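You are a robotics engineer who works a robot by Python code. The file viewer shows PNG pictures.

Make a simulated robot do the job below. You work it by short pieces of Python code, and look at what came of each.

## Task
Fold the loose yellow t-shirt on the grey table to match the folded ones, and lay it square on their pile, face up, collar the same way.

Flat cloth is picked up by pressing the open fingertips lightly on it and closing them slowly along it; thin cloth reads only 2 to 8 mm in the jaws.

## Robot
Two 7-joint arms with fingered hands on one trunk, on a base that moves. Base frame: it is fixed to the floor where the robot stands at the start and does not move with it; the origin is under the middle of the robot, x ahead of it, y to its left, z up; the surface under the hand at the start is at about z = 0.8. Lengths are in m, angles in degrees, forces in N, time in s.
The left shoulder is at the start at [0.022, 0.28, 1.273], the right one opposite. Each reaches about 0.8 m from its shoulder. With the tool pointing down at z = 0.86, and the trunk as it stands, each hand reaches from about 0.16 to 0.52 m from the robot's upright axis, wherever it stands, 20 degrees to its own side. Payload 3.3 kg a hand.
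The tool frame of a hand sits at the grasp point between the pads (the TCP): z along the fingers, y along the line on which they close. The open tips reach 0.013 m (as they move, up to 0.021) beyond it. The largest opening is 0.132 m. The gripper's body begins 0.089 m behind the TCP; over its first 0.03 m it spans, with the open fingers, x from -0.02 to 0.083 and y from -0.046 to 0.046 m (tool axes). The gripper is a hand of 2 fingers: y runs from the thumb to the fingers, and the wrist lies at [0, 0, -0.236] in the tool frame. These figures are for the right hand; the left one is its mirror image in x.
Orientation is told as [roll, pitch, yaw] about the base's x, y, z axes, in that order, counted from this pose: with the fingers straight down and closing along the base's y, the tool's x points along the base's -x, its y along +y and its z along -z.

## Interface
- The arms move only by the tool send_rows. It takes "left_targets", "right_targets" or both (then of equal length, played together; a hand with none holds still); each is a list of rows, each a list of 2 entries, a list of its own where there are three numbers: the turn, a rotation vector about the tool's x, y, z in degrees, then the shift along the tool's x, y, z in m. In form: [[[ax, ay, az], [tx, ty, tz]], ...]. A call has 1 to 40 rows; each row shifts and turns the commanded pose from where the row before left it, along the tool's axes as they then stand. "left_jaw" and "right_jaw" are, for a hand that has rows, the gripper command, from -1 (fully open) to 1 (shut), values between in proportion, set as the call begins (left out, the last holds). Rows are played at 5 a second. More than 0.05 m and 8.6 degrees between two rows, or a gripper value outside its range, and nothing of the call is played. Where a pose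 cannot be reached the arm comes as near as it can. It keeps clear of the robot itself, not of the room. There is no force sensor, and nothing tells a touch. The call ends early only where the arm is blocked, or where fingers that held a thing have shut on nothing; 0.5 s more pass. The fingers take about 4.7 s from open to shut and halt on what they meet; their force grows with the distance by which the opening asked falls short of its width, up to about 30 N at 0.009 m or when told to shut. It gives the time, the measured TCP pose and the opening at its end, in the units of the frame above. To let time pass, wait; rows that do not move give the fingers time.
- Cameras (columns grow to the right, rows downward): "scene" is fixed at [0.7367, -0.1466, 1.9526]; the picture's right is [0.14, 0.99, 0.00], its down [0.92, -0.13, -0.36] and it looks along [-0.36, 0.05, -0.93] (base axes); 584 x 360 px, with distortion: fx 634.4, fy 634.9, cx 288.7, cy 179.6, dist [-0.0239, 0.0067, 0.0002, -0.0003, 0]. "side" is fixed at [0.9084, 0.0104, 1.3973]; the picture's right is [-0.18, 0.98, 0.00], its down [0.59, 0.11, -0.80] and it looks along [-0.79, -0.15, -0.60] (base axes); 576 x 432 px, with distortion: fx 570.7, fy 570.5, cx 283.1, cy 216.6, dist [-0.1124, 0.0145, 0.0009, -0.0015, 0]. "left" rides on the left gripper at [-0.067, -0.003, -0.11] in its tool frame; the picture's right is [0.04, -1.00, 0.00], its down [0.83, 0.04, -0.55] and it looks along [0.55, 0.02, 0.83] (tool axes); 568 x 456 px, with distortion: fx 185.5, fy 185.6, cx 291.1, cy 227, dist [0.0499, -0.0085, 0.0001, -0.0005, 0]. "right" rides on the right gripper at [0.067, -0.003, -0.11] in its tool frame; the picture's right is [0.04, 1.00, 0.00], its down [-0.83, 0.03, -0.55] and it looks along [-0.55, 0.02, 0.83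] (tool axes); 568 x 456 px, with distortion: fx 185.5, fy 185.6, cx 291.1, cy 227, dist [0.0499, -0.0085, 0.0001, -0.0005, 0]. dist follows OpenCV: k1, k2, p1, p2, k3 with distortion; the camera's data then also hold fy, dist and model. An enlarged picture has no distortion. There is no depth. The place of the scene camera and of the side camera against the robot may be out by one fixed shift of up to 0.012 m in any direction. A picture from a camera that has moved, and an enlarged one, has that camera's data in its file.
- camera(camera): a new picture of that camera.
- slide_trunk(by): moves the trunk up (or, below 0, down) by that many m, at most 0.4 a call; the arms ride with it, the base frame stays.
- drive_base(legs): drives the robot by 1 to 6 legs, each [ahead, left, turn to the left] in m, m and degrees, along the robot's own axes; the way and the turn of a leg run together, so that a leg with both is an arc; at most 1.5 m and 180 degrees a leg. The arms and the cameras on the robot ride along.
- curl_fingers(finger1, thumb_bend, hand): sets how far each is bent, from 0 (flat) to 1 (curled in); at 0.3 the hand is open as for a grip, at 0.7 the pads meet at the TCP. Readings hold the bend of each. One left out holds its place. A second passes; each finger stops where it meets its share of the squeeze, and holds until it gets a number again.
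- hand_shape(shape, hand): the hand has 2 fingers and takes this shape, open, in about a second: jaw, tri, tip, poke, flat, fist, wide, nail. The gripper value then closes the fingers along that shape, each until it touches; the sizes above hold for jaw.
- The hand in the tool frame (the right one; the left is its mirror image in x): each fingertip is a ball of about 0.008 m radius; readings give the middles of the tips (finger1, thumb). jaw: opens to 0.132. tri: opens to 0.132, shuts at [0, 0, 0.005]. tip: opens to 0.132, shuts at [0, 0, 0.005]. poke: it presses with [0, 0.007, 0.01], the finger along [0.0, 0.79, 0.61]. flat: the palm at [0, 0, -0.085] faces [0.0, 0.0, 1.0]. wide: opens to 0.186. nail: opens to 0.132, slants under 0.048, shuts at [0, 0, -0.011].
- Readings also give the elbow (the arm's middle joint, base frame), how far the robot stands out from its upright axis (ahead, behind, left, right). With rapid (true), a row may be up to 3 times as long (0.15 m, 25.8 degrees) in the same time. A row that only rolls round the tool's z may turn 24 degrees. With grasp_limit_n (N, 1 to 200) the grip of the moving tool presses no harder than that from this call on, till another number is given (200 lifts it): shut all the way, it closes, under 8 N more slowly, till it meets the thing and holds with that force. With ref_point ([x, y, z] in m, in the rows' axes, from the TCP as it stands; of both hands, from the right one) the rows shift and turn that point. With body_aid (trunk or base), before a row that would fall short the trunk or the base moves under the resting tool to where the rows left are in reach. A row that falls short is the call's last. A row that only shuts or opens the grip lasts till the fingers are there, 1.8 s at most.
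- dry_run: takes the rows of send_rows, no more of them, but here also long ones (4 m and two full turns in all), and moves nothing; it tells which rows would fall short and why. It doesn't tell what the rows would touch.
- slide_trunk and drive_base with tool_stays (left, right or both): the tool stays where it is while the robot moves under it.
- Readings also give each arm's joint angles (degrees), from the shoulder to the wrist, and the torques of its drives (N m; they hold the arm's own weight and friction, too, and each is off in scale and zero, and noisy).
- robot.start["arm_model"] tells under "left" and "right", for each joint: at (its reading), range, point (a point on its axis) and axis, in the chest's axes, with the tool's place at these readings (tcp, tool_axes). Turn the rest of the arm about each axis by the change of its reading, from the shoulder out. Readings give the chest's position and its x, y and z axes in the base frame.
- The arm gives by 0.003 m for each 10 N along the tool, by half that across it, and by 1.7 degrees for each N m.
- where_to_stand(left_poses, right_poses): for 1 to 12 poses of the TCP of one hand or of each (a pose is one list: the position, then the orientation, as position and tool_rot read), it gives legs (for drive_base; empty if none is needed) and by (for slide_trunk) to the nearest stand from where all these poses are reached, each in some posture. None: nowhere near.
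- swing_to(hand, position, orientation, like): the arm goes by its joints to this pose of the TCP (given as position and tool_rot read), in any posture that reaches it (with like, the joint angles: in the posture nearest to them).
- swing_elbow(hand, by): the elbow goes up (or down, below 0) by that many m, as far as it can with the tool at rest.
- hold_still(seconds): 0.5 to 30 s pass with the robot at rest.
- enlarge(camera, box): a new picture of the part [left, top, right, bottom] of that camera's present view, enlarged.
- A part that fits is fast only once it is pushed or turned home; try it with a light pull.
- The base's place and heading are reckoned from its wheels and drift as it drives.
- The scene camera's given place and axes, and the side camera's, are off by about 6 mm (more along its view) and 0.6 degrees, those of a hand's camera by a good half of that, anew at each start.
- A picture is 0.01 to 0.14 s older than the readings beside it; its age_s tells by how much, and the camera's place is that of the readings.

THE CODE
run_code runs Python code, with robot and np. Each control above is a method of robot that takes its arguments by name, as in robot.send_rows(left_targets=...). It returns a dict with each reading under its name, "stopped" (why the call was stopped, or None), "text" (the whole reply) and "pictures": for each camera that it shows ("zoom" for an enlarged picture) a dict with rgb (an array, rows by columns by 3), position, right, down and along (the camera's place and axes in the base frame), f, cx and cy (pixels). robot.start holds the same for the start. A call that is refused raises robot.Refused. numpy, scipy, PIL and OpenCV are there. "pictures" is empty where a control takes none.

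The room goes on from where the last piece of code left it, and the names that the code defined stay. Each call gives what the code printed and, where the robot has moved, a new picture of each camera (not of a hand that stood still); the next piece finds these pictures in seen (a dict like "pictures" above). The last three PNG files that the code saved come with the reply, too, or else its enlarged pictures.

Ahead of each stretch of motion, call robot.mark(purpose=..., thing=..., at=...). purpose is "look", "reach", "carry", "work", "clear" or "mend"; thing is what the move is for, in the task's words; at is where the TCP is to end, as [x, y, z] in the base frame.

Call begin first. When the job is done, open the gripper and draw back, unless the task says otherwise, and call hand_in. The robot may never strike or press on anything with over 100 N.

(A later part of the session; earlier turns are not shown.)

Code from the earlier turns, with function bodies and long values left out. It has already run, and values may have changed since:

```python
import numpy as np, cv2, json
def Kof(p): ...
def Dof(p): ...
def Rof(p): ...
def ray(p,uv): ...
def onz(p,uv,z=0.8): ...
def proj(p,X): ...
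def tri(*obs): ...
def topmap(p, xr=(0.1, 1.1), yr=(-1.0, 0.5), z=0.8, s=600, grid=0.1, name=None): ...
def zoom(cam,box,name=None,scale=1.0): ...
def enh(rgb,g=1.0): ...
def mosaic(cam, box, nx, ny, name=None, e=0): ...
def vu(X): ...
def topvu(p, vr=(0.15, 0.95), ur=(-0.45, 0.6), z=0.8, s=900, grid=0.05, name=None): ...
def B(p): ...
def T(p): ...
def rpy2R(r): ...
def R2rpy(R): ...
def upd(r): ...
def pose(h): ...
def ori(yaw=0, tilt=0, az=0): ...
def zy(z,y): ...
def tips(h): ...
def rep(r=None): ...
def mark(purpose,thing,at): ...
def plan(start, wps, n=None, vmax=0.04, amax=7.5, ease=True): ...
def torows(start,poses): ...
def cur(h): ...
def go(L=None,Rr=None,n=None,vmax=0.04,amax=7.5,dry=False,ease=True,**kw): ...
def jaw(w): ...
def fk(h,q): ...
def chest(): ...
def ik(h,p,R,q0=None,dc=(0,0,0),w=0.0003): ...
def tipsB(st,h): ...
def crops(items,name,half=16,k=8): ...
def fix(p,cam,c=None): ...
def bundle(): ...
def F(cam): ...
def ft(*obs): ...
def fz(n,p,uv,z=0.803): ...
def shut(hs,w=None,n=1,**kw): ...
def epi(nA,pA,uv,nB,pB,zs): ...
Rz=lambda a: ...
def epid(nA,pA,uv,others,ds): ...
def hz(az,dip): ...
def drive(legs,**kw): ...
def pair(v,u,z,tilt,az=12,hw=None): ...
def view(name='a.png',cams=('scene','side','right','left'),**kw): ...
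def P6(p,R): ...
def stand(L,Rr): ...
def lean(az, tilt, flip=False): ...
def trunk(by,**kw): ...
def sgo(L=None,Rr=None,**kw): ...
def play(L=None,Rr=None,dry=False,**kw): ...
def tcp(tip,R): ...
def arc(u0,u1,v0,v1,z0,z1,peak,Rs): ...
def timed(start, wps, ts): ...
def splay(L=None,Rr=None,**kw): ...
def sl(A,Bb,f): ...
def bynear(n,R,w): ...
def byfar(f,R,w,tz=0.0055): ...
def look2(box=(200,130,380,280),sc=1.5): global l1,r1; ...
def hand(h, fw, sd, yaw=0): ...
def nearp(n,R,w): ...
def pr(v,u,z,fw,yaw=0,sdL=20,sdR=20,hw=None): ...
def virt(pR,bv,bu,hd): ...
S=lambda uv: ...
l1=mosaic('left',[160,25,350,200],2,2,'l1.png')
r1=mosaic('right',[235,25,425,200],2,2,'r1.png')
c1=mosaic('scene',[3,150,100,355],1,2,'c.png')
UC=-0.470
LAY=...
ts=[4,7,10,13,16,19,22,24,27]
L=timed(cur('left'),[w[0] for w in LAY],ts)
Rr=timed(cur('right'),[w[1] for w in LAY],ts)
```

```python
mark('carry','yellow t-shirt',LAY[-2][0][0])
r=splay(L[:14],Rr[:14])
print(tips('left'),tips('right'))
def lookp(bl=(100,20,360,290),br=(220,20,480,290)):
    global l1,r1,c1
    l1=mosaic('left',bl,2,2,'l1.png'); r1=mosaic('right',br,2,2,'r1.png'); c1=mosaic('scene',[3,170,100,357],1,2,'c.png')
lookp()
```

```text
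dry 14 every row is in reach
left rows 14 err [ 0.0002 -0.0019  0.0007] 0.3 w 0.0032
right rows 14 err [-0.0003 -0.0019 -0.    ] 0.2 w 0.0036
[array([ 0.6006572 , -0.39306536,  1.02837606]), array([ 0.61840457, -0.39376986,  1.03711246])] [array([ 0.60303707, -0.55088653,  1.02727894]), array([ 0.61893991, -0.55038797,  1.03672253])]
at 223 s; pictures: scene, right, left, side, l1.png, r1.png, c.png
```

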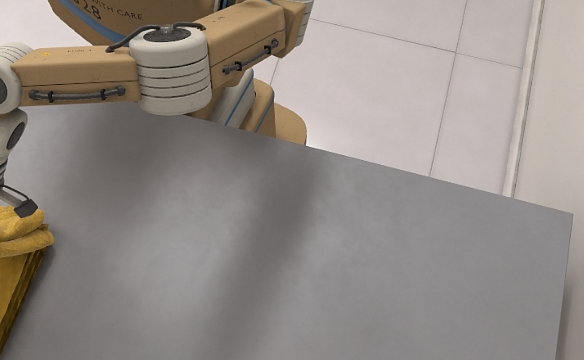

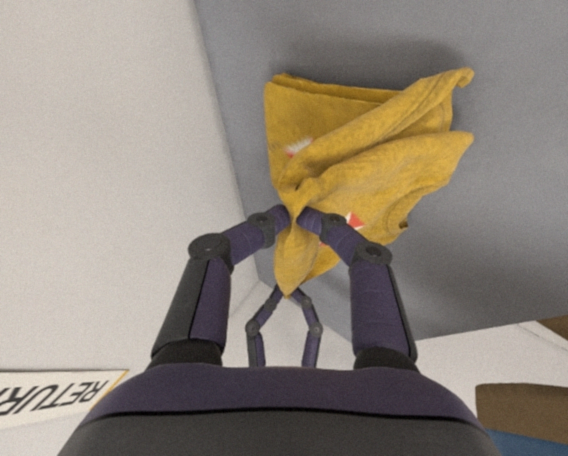

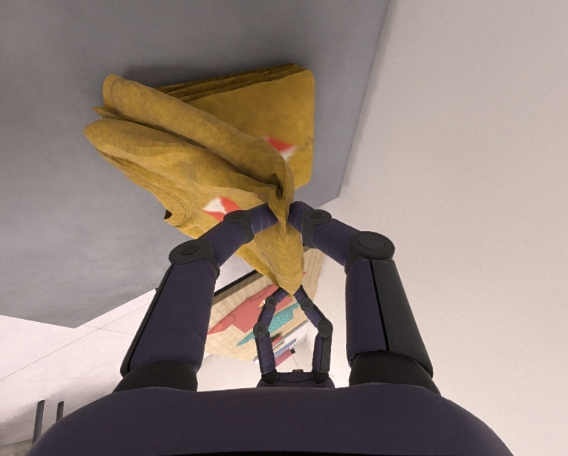

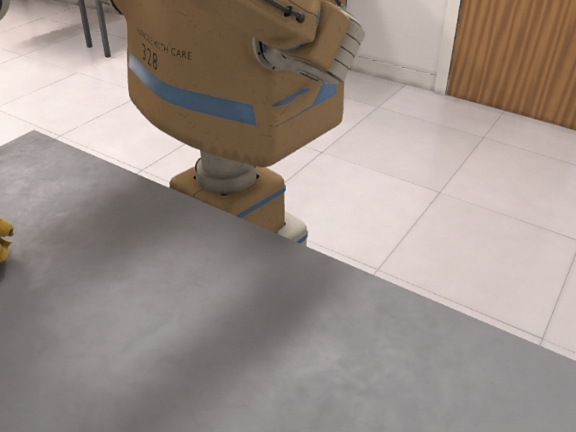

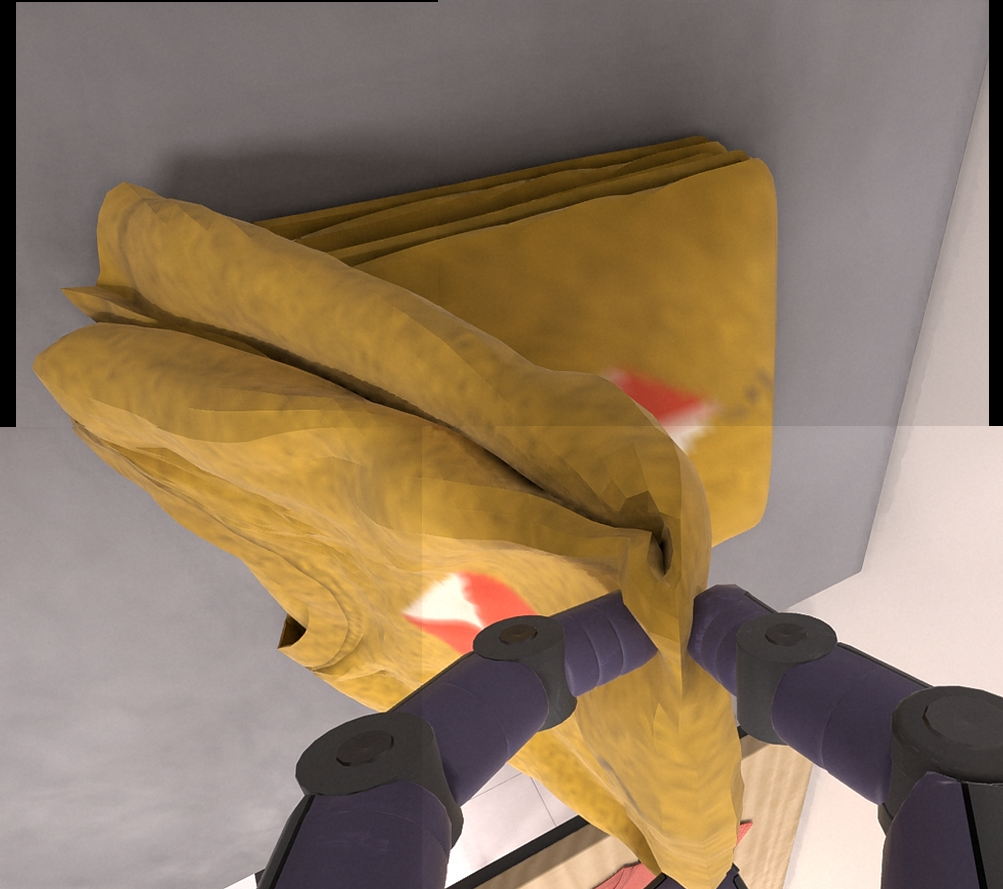

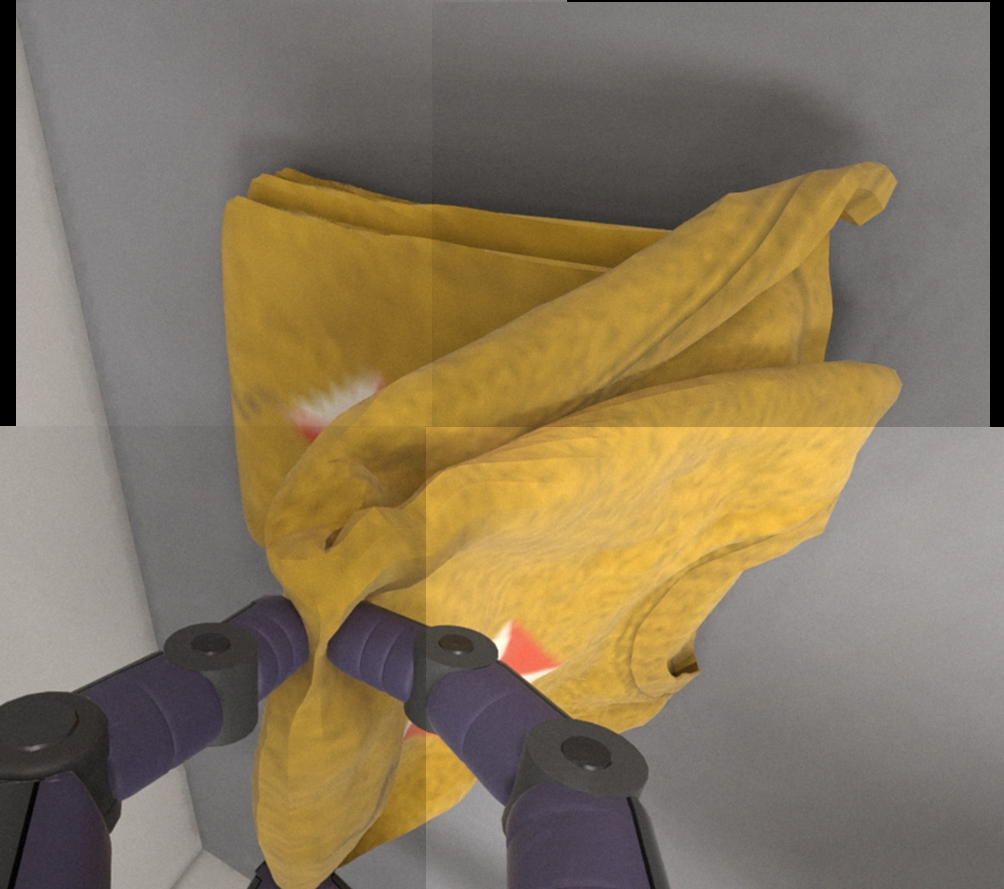

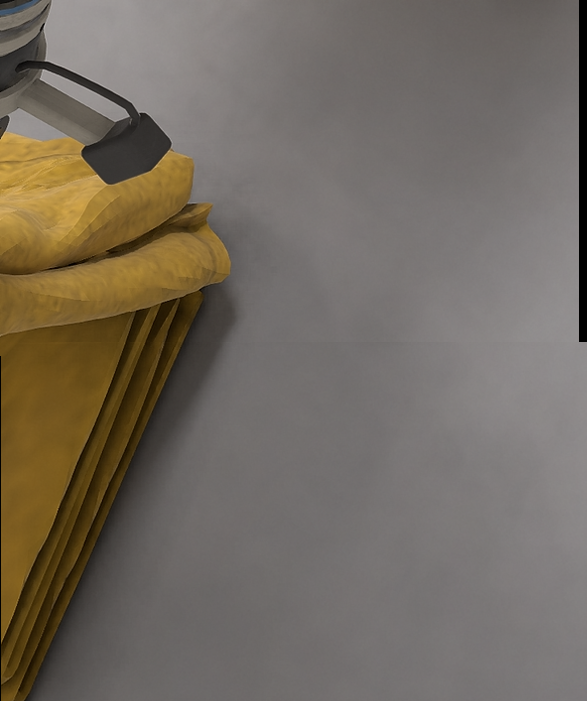

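```python
rep()
print(T(l1['position']),T(r1['position']))
print('L hem outer',ft(('left',l1,(124,183)),('scene',c1,(230,275))))
print('L flap edge',ft(('left',l1,(62,289)),('scene',c1,(211,204))))
print('L shoulder',ft(('left',l1,(36,368)),('scene',c1,(191,160))))
for z in (0.84,0.86,0.88):
    print(z,'R flap',fz('right',r1,(895,180),z),fz('right',r1,(862,224),z),'R hem panel',fz('right',r1,(830,310),z),'R sh',fz('right',r1,(901,385),z))
    print('   R collar tip',fz('right',r1,(825,532),z),fz('left',l1,(279,648),z),'L collar tip',fz('right',r1,(698,672),z),fz('left',l1,(74,425),z))
```

```text
left vuz [ 0.6081 -0.3914  1.0373] z [ 0.49 -0.34 -0.8 ] y [-0.86 -0.01 -0.52] w 0.0032 q [130.0, 0.1, -107.7, 76.0, -59.5, 9.9, -1.8] elb [ 0.38 -0.1   1.28]
right vuz [ 0.6104 -0.5524  1.0366] z [ 0.48  0.33 -0.81] y [-0.86 -0.01 -0.52] w 0.0036 q [124.2, 26.5, -105.8, 75.1, -57.6, 22.0, -46.7] elb [ 0.27 -0.73  1.25]
t 222.2 base [ 0.0704 -0.2999] -10.0 chest [ 0.086 -0.303  1.112] [0.61, 0.29, 0.34, 0.46]
[ 0.56837146 -0.29274244  1.1085    ] [ 0.57103597 -0.65197467  1.1076    ]
L hem outer (array([ 0.5457, -0.3547,  0.8077]), [0.0023, 0.0023])
L flap edge (array([ 0.5167, -0.3713,  0.8263]), [0.0028, 0.0028])
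L shoulder (array([ 0.503 , -0.3801,  0.8505]), [0.0032, 0.0032])
0.84 R flap [ 0.543  -0.6039  0.84  ] [ 0.544  -0.5932  0.84  ] R hem panel [ 0.538  -0.5712  0.84  ] R sh [ 0.5072 -0.5568  0.84  ]
   R collar tip [ 0.4941 -0.5024  0.84  ] [ 0.4956 -0.519   0.84  ] L collar tip [ 0.4938 -0.4127  0.84  ] [ 0.4942 -0.4032  0.84  ]
0.86 R flap [ 0.545  -0.6074  0.86  ] [ 0.5459 -0.5975  0.86  ] R hem panel [ 0.5404 -0.5771  0.86  ] R sh [ 0.5119 -0.5638  0.86  ]
   R collar tip [ 0.4998 -0.5135  0.86  ] [ 0.5012 -0.5022  0.86  ] L collar tip [ 0.4995 -0.4304  0.86  ] [ 0.4999 -0.395   0.86  ]
0.88 R flap [ 0.547  -0.6109  0.88  ] [ 0.5479 -0.6019  0.88  ] R hem panel [ 0.5428 -0.5831  0.88  ] R sh [ 0.5166 -0.5708  0.88  ]
   R collar tip [ 0.5054 -0.5246  0.88  ] [ 0.5067 -0.4854  0.88  ] L collar tip [ 0.5052 -0.4482  0.88  ] [ 0.5056 -0.3869  0.88  ]
at 223 s; pictures: none, as the robot has not moved
```

```python
mark('carry','yellow t-shirt',LAY[-2][0][0])
W=[LAY[4],LAY[5],LAY[6],LAY[7]]; ts=[3,6,9,12]
L=timed(cur('left'),[w[0] for w in W],ts); Rr=timed(cur('right'),[w[1] for w in W],ts)
r=splay(L,Rr)
print(tips('left'),tips('right'))
lookp((3,40,340,330),(240,40,565,330))
```

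```text
dry 12 every row is in reach
left rows 12 err [ 0.0008 -0.0017  0.0008] 0.2 w 0.0032
right rows 12 err [ 0.0008 -0.0014 -0.0006] 0.3 w 0.0035
[array([ 0.74195577, -0.39305154,  0.88055347]), array([ 0.75745576, -0.39376641,  0.89284287])] [array([ 0.74503203, -0.55093463,  0.87861448]), array([ 0.75860895, -0.55076018,  0.89030109])]
at 228 s; pictures: scene, right, left, side, l1.png, r1.png, c.png
```

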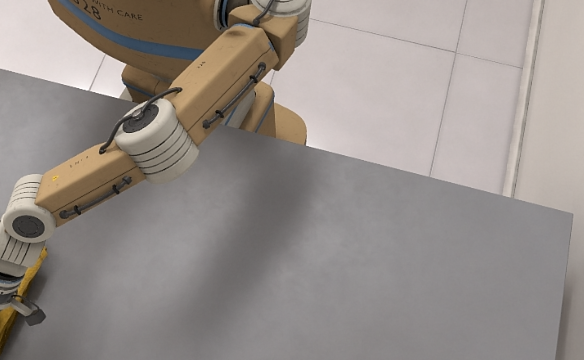

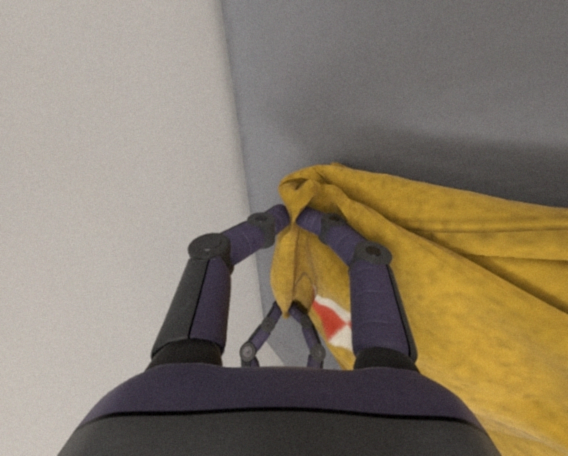

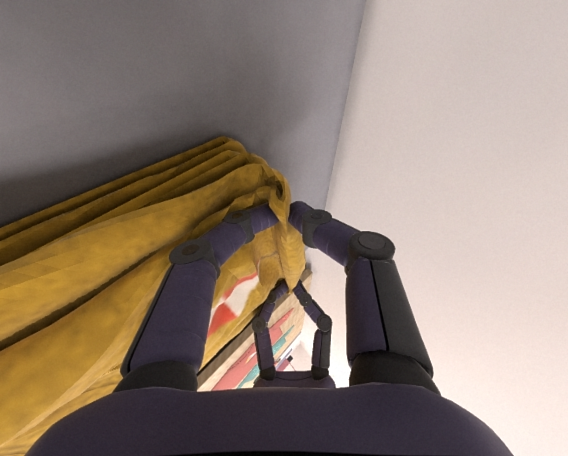

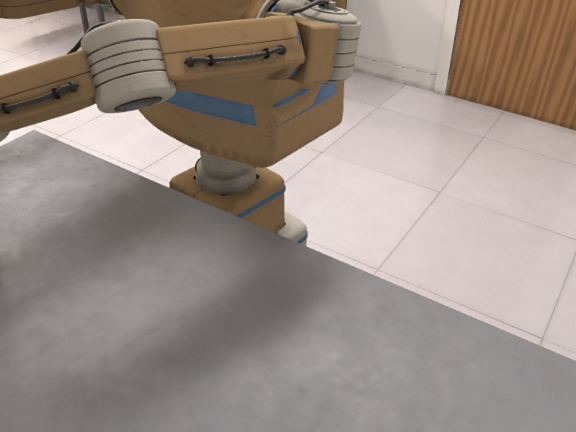

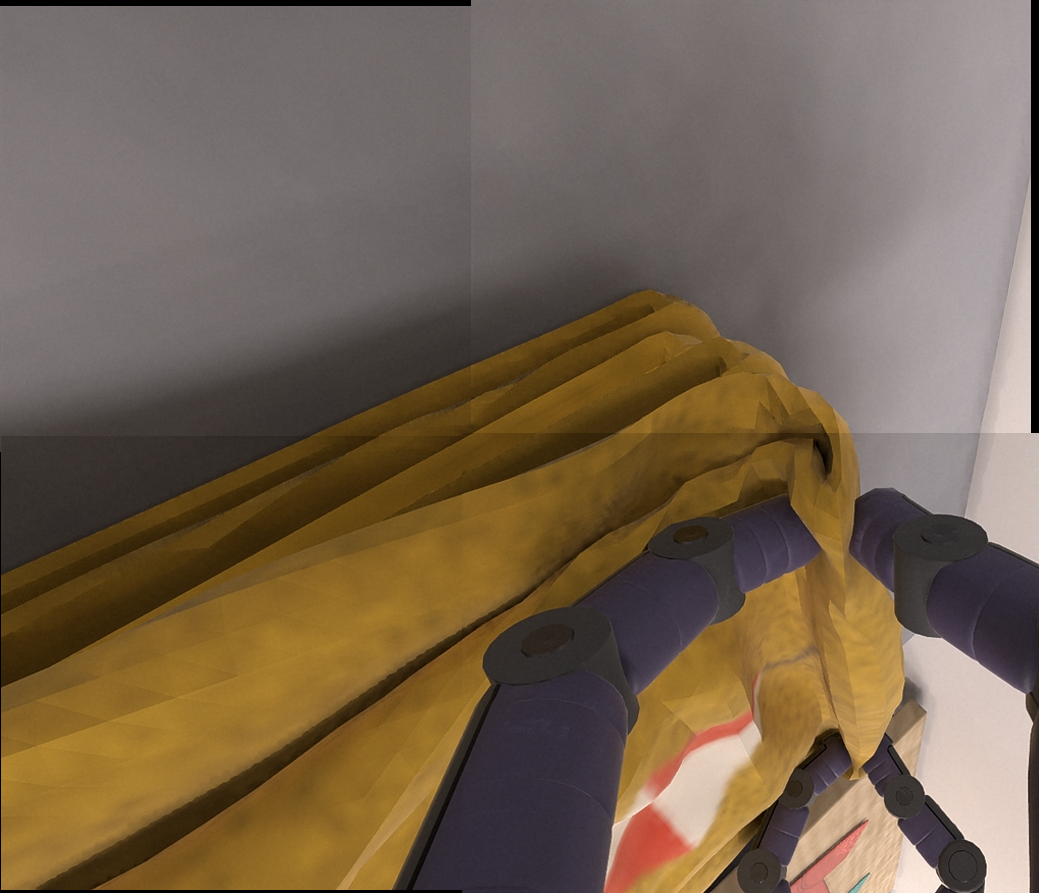

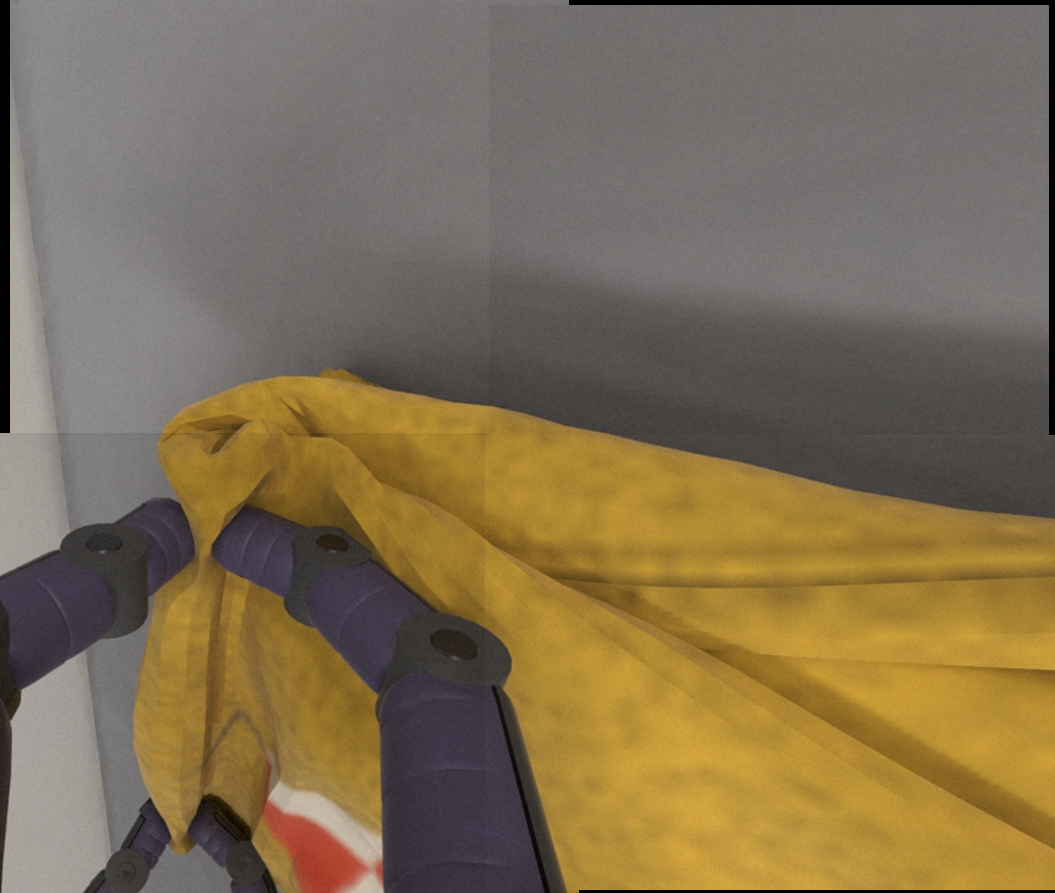

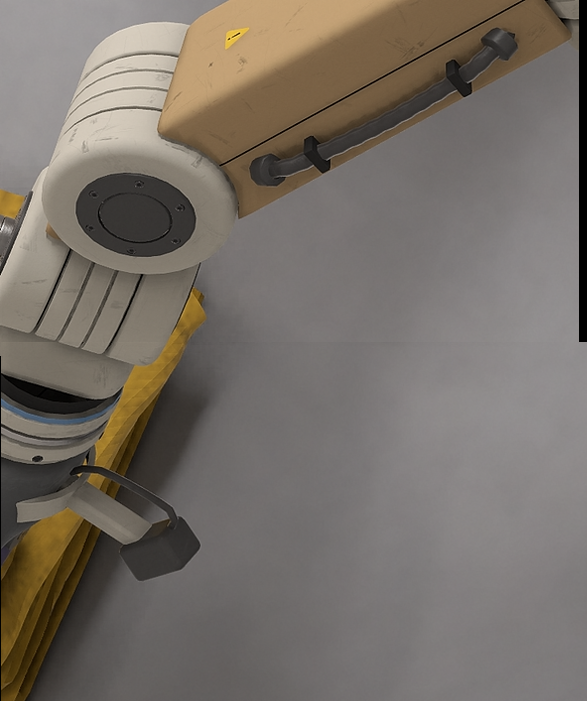

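```python
W=[pr(0.757,UC,0.898,44,1,22,10),pr(0.768,UC,0.915,47,1,22,10),pr(0.76,UC,0.955,45,1,22,12),pr(0.66,UC,1.0,30,1,20,18,0.09),pr(0.58,UC,1.0,15,1,20,20,0.10)]; ts=[4,7,10,15,20]
L=timed(cur('left'),[w[0] for w in W],ts); Rr=timed(cur('right'),[w[1] for w in W],ts)
mark('clear','yellow t-shirt',W[-1][0][0])
r=splay(L,Rr,left_jaw=jaw(0.028),right_jaw=jaw(0.028))
lookp((130,10,440,290),(130,10,440,290))
```

```text
dry 20 every row is in reach
left rows 20 err [ 0.0004 -0.0017  0.0007] 0.4 w 0.0286
right rows 20 err [ 0.0006 -0.0013 -0.0003] 0.1 w 0.0278
at 234 s; pictures: scene, right, left, side, l1.png, r1.png, c.png
```

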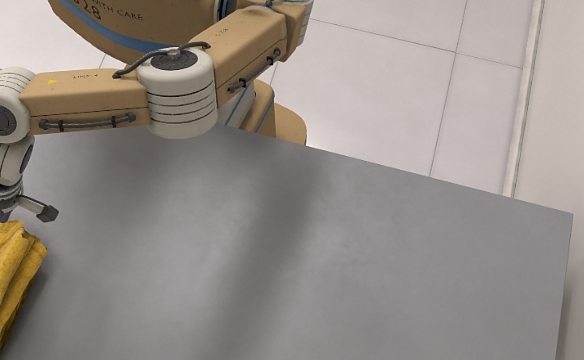

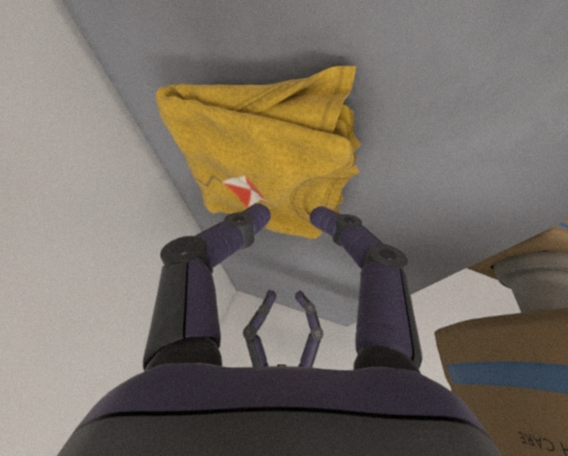

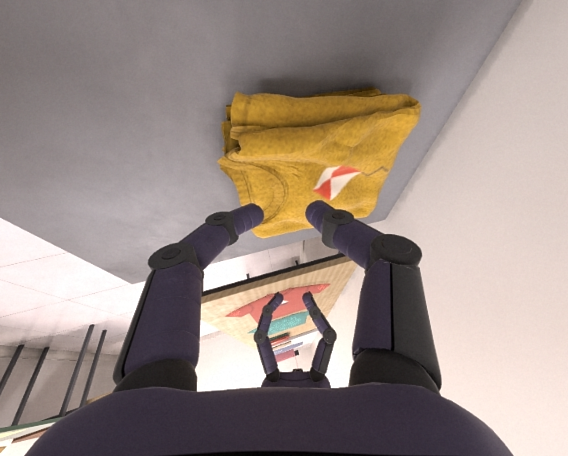

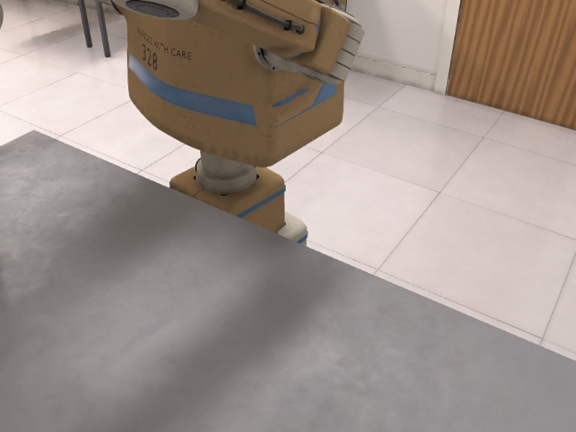

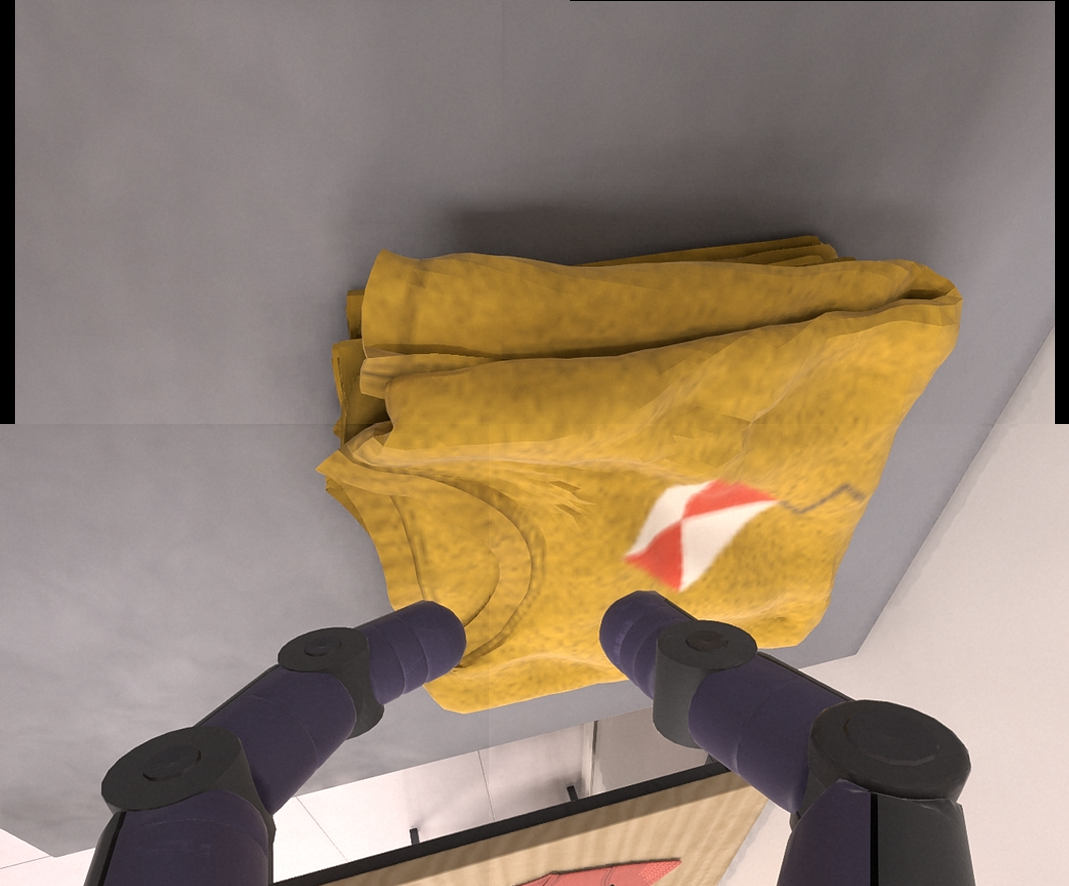

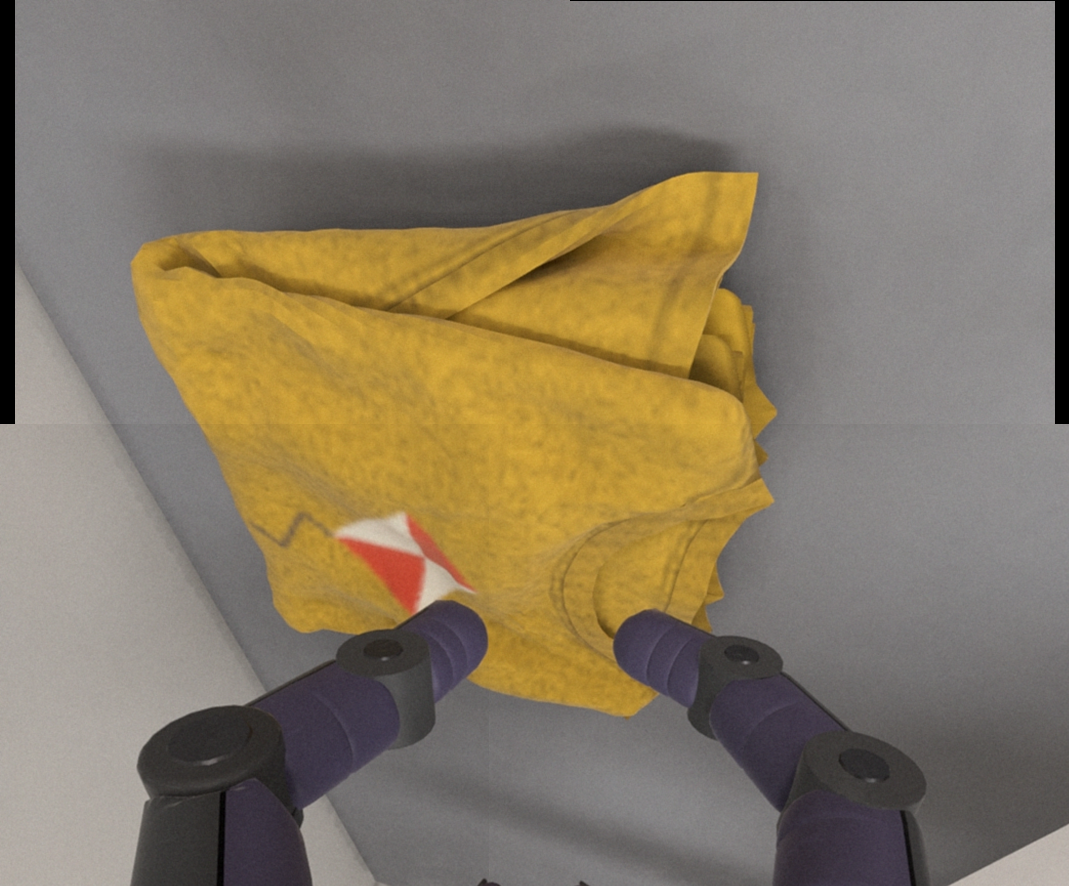

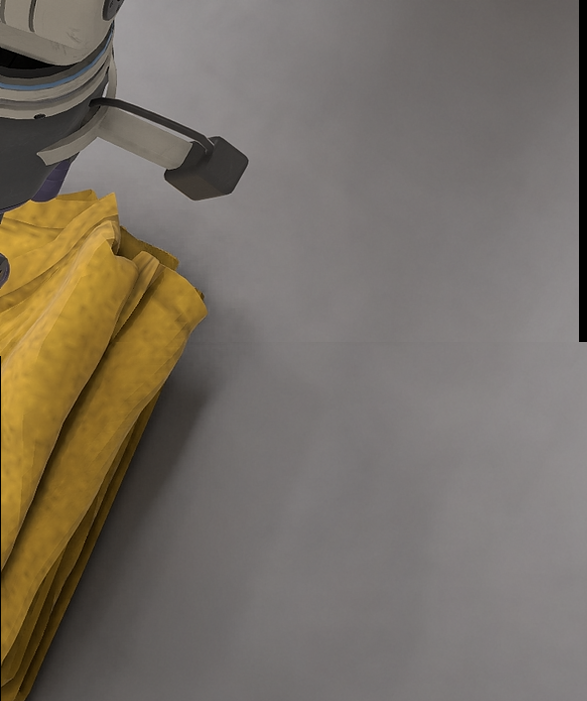

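```python
l0,r0,c0=l1,r1,c1
print(T(l1['position']),T(r1['position']))
for nm,ul,ur in [('print centre',(682,519),(425,559)),('print far',(783,501),(334,538)),('print near',(625,557),(474,594)),('print right',(681,592),(406,513)),('far left',(960,295),(300,630)),('far right',(805,642),(140,250)),('tail',(848,486),(290,545))]:
    print(nm,ft(('left',l1,ul),('right',r1,ur)))
print('L collar tip',ft(('left',l1,(316,469)),('scene',c1,(115,193))))
print('L shoulder',ft(('left',l1,(388,382)),('scene',c1,(137,263))))
print('L hem corner',ft(('left',l1,(385,250)),('scene',c1,(207,312))))
print('L flap end',ft(('left',l1,(362,360)),('scene',c1,(160,263))))
print('R hem tip',ft(('right',r1,(758,173)),('left',l1,(460,713))))
for z in (0.83,0.85,0.865,0.88):
    print(z,'R tip',fz('right',r1,(758,173),z),'bend',fz('right',r1,(612,204),z),'panel end',fz('right',r1,(722,278),z),fz('right',r1,(689,378),z),'sh',fz('right',r1,(738,402),z),'col',fz('right',r1,(773,501),z))
topvu([fix(l1,'left')],vr=(0.48,0.83),ur=(-0.66,-0.30),z=0.868,s=2200,grid=0.02,name='a.png')
topvu([fix(r1,'right')],vr=(0.48,0.83),ur=(-0.66,-0.30),z=0.868,s=2200,grid=0.02,name='b.png')
```

```text
[ 0.55894509 -0.27306953  1.0806    ] [ 0.5648004  -0.67224207  1.0772    ]
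print centre (array([ 0.6786, -0.4566,  0.874 ]), [0.0007, 0.0007])
print far (array([ 0.7292, -0.4564,  0.8755]), [0.0017, 0.0017])
print near (array([ 0.6454, -0.458 ,  0.8897]), [0.0002, 0.0002])
print right (array([ 0.6788, -0.4938,  0.8852]), [0.0011, 0.0011])
far left (array([ 0.7731, -0.371 ,  0.8795]), [0.002, 0.002])
far right (array([ 0.7795, -0.5765,  0.8752]), [0.0051, 0.0051])
tail (array([ 0.755 , -0.4486,  0.882 ]), [0.0035, 0.0035])
L collar tip (array([ 0.534 , -0.3927,  0.8821]), [0.0036, 0.0036])
L shoulder (array([ 0.5612, -0.3843,  0.8485]), [0.0011, 0.0011])
L hem corner (array([ 0.571 , -0.3524,  0.8222]), [0.0002, 0.0002])
L flap end (array([ 0.5529, -0.3906,  0.8132]), [0.0014, 0.0014])
R hem tip (array([ 0.5608, -0.6177,  0.8392]), [0.0042, 0.0042])
0.83 R tip [ 0.565  -0.6157  0.83  ] bend [ 0.6103 -0.6017  0.83  ] panel end [ 0.5679 -0.5859  0.83  ] [ 0.571  -0.5494  0.83  ] sh [ 0.5494 -0.5438  0.83  ] col [ 0.5207 -0.5025  0.83  ]
0.85 R tip [ 0.565  -0.6202  0.85  ] bend [ 0.6066 -0.6074  0.85  ] panel end [ 0.5676 -0.5928  0.85  ] [ 0.5705 -0.5592  0.85  ] sh [ 0.5506 -0.5541  0.85  ] col [ 0.5242 -0.5161  0.85  ]
0.865 R tip [ 0.5649 -0.6236  0.865 ] bend [ 0.6038 -0.6116  0.865 ] panel end [ 0.5674 -0.598   0.865 ] [ 0.5701 -0.5666  0.865 ] sh [ 0.5515 -0.5618  0.865 ] col [ 0.5268 -0.5263  0.865 ]
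0.88 R tip [ 0.5649 -0.627   0.88  ] bend [ 0.6011 -0.6158  0.88  ] panel end [ 0.5672 -0.6031  0.88  ] [ 0.5697 -0.574   0.88  ] sh [ 0.5524 -0.5695  0.88  ] col [ 0.5295 -0.5365  0.88  ]
at 234 s; pictures: a.png, b.png
```

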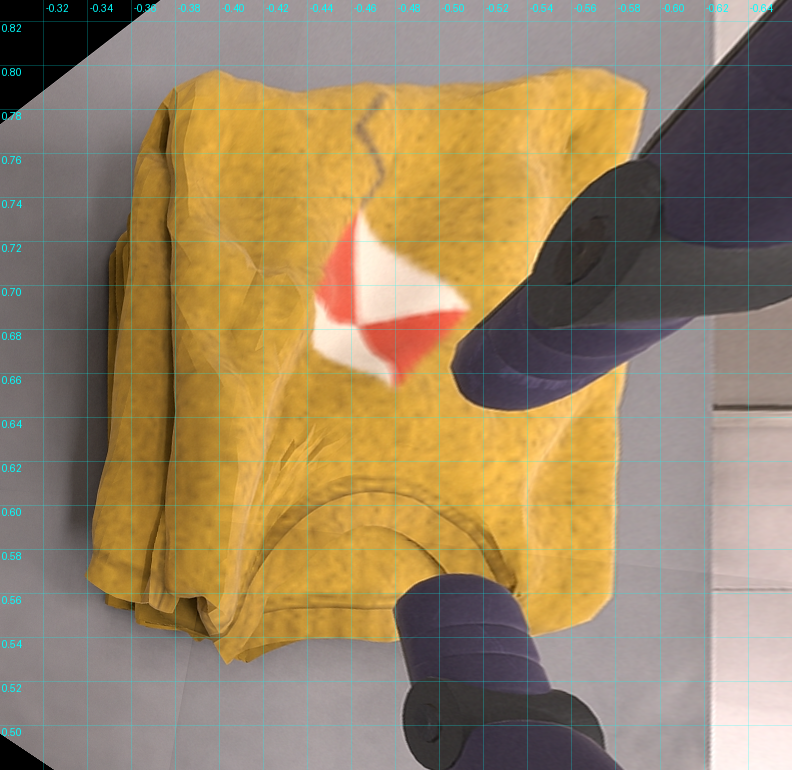

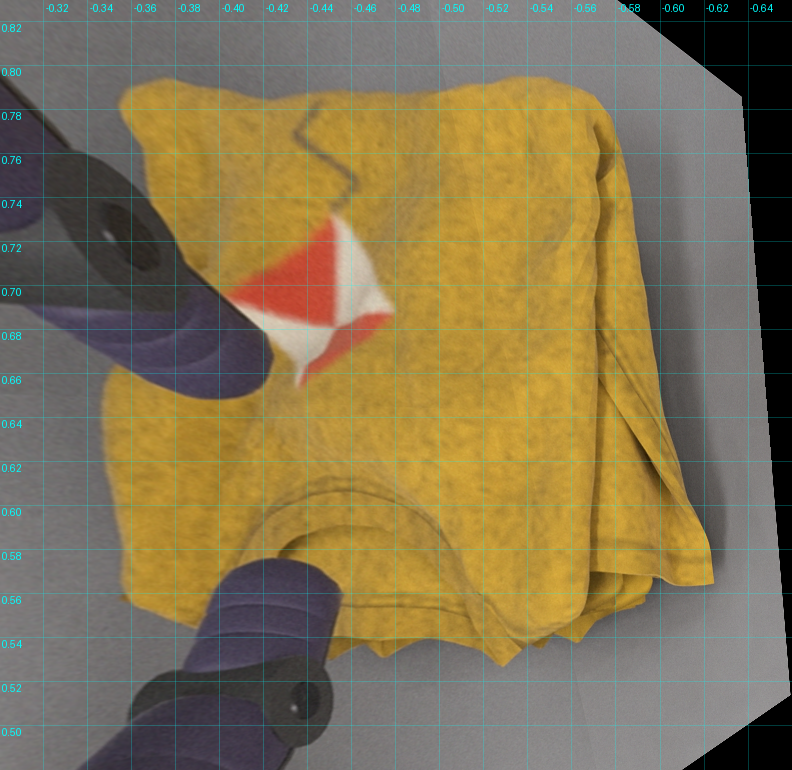

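```python
def fw(az,tilt,roll):
    # fingers lean toward az by tilt; roll 90 = finger1 near/below, 0 = finger1 to the left
    return ori(az+roll,tilt,az)
print(fw(0,40,90).round(2),hand('left',40,0,0).round(2))
A=np.array
for rl in (-60,-45,-30):
    Ls=[(A([0.515,-0.53,0.925]),fw(-30,38,90)),(A([0.555,-0.55,0.87]),fw(-30,38,90)),(A([0.59,-0.535,0.97]),fw(-35,45,90)),(A([0.59,-0.535,0.97]),fw(-35,45,90))]
    Rs=[(A([0.52,-0.65,0.90]),fw(15,45,rl)),(A([0.53,-0.655,0.87]),fw(15,45,rl)),(A([0.575,-0.61,0.852]),fw(15,45,rl)),(A([0.572,-0.52,0.878]),fw(25,52,40))]
    ts=[16,21,28,40]
    r=play(timed(cur('left'),Ls,ts),timed(cur('right'),Rs,ts),dry=True)
for rl in (-60,-45,0,40): print(rl,ik('right',*virt((A([0.575,-0.61,0.852]),fw(15,45,rl)),0.0704,-0.3,-10)))
```

```text
[[-0.   -0.77  0.64]
 [-1.    0.    0.  ]
 [-0.   -0.64 -0.77]] [[-0.   -0.77  0.64]
 [-1.    0.    0.  ]
 [-0.   -0.64 -0.77]]
dry 40 left hand would fall short: row 7, 8, 9, 10, 11, 12, 13, 14, 15, 16, 17, 18, 19, 20, 21, 22, 23, 24, 25, 26, 27, 28, 29, 30, 31, 32, 33, 34, 35, 36, 37, 38, 39, 40 (row 7: the arm would meet the robot's body; short by 0.004 m and 1.0 degrees; no clear posture reaches the last pose from here; it does with the base -0.071 m ahead and -0.071 to the left; it does with the tool turned by [-13.0, -8.0, 0.0] degrees about the base axes; with body_aid the robot looks for a place from which the rows are in reach)
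dry 40 left hand would fall short: row 7, 8, 9, 10, 11, 12, 13, 14, 15, 16, 17, 18 (row 7: the arm would meet the robot's body; short by 0.004 m and 1.0 degrees; no clear posture reaches the last pose from here; it does with the base -0.071 m ahead and -0.071 to the left; it does with the tool turned by [-13.0, -8.0, 0.0] degrees about the base axes; with body_aid the robot looks for a place from which the rows are in reach)
dry 40 left hand would fall short: row 7, 8, 9, 10, 11, 12, 13, 14, 15, 16, 17, 18 (row 7: the arm would meet the robot's body; short by 0.004 m and 1.0 degrees; no clear posture reaches the last pose from here; it does with the base -0.071 m ahead and -0.071 to the left; it does with the tool turned by [-13.0, -8.0, 0.0] degrees about the base axes; with body_aid the robot looks for a place from which the rows are in reach)
-60 (array([ 76., -19., -72.,  54., -47., -44.,  65.]), 0.0, 0.0, array([ 0.33, -0.51,  1.04]))
-45 (array([ 80., -19., -79.,  54., -48., -39.,  58.]), 0.0, 0.0, array([ 0.33, -0.51,  1.06]))
0 (array([ 88., -20., -92.,  54., -48., -29.,  26.]), 0.0, 0.0, array([ 0.33, -0.5 ,  1.09]))
40 (array([ 88., -20., -92.,  54., -48., -29., -13.]), 0.0001, 0.0, array([ 0.33, -0.5 ,  1.09]))
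at 234 s; pictures: scene, side
```

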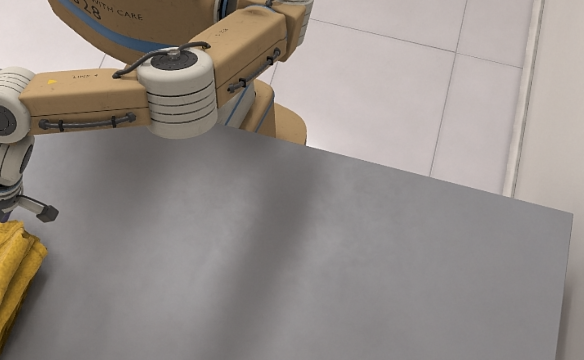

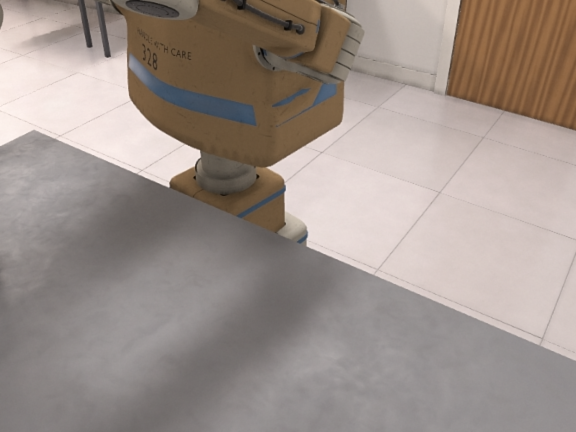

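```python
for f_,sd,yw in [(25,30,0),(25,36,0),(30,36,-10),(30,30,-20),(20,36,-10)]:
    G=hand('left',f_,sd,yw)
    Ls=[(A([0.525,-0.535,0.925]),G),(A([0.555,-0.55,0.87]),G),(A([0.59,-0.535,0.97]),G),(A([0.59,-0.535,0.97]),G)]
    Rs=[(A([0.52,-0.66,0.90]),fw(15,45,-45)),(A([0.53,-0.66,0.87]),fw(15,45,-45)),(A([0.575,-0.61,0.852]),fw(15,45,-45)),(A([0.572,-0.52,0.878]),fw(25,52,40))]
    print(f_,sd,yw,G[:,2].round(2),end=' ')
    r=play(timed(cur('left'),Ls,ts),timed(cur('right'),Rs,ts),dry=True)
```

```text
25 30 0 [ 0.37 -0.5  -0.78] dry 40 left hand would fall short: row 17, 18, 19, 20, 21, 24, 25, 26, 27, 28 (row 17: the arm would meet the robot's body; short by 0.011 m and 0.0 degrees; no clear posture reaches the last pose from here; it does with the base 0.1 m ahead and 0.0 to the left; it does with the tool turned by [-15.0, -4.0, 0.0] degrees about the base axes; with body_aid the robot looks for a place from which the rows are in reach)
25 36 0 [ 0.34 -0.59 -0.73] dry 40 every row is in reach
30 36 -10 [ 0.3  -0.65 -0.7 ] dry 40 every row is in reach
30 30 -20 [ 0.24 -0.62 -0.75] dry 40 every row is in reach
20 36 -10 [ 0.17 -0.63 -0.76] dry 40 left hand would fall short: row 25, 26, 27, 28 (row 25: the arm would meet the robot's body; short by 0.021 m and 0.0 degrees; no clear posture reaches the last pose from here; it does with the base 0.1 m ahead and 0.0 to the left; it does with the tool turned by [-9.0, -8.0, 8.0] degrees about the base axes; with body_aid the robot looks for a place from which the rows are in reach)
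at 234 s; pictures: scene, side
```

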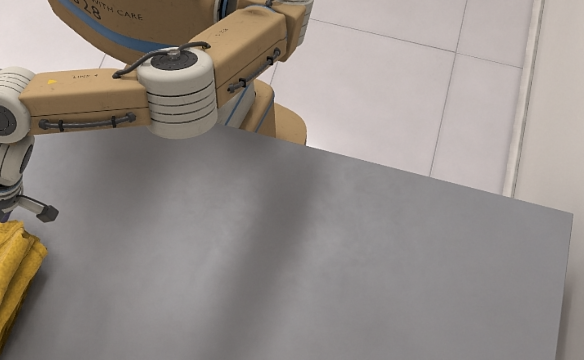

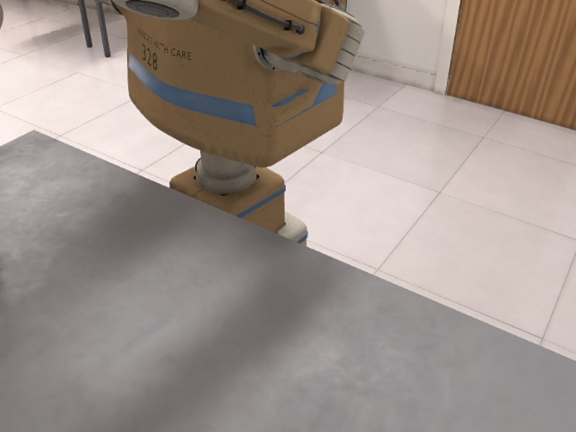

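```python
GS=hand('left',32,34,-5); GF=fw(15,45,-45)
print(GS.round(2), A([0.555,-0.55,0.87])+GS@A([-0.067,0,-0.11]), A([0.575,-0.61,0.852])+GF@A([0.067,0,-0.11]))
hl=A([0.535,-0.535,0.915]); hr=A([0.535,-0.655,0.895])
aL,aR=cur('left'),cur('right')
L=timed(aL,[(A([0.555,-0.44,0.97]),sl(aL[1],GS,0.6)),(hl,GS)],[10,20])
Rr=timed(aR,[(A([0.555,-0.64,0.96]),sl(aR[1],GF,0.5)),(hr,GF)],[10,20])
mark('reach','yellow t-shirt',[0.555,-0.55,0.87])
r=splay(L,Rr,left_jaw=jaw(0.024),right_jaw=jaw(0.028))
print(tips('left'),tips('right'))
lookp((130,40,440,300),(130,40,440,300))
```

```text
[[-0.37 -0.84  0.39]
 [-0.8   0.07 -0.6 ]
 [ 0.47 -0.53 -0.7 ]] [ 0.5368389  -0.43090723  0.9155641 ] [ 0.45524824 -0.59303998  0.89628175]
dry 20 every row is in reach
left rows 20 err [ 0.0003 -0.0018  0.0001] 0.2 w 0.0238
right rows 20 err [ 0.0004 -0.0017 -0.0003] 0.3 w 0.0278
[array([ 0.51995525, -0.53819136,  0.90131956]), array([ 0.55513061, -0.54030898,  0.92175849])] [array([ 0.54505149, -0.63752051,  0.90230327]), array([ 0.53217632, -0.67391926,  0.87997188])]
at 239 s; pictures: scene, right, left, side, l1.png, r1.png, c.png
```

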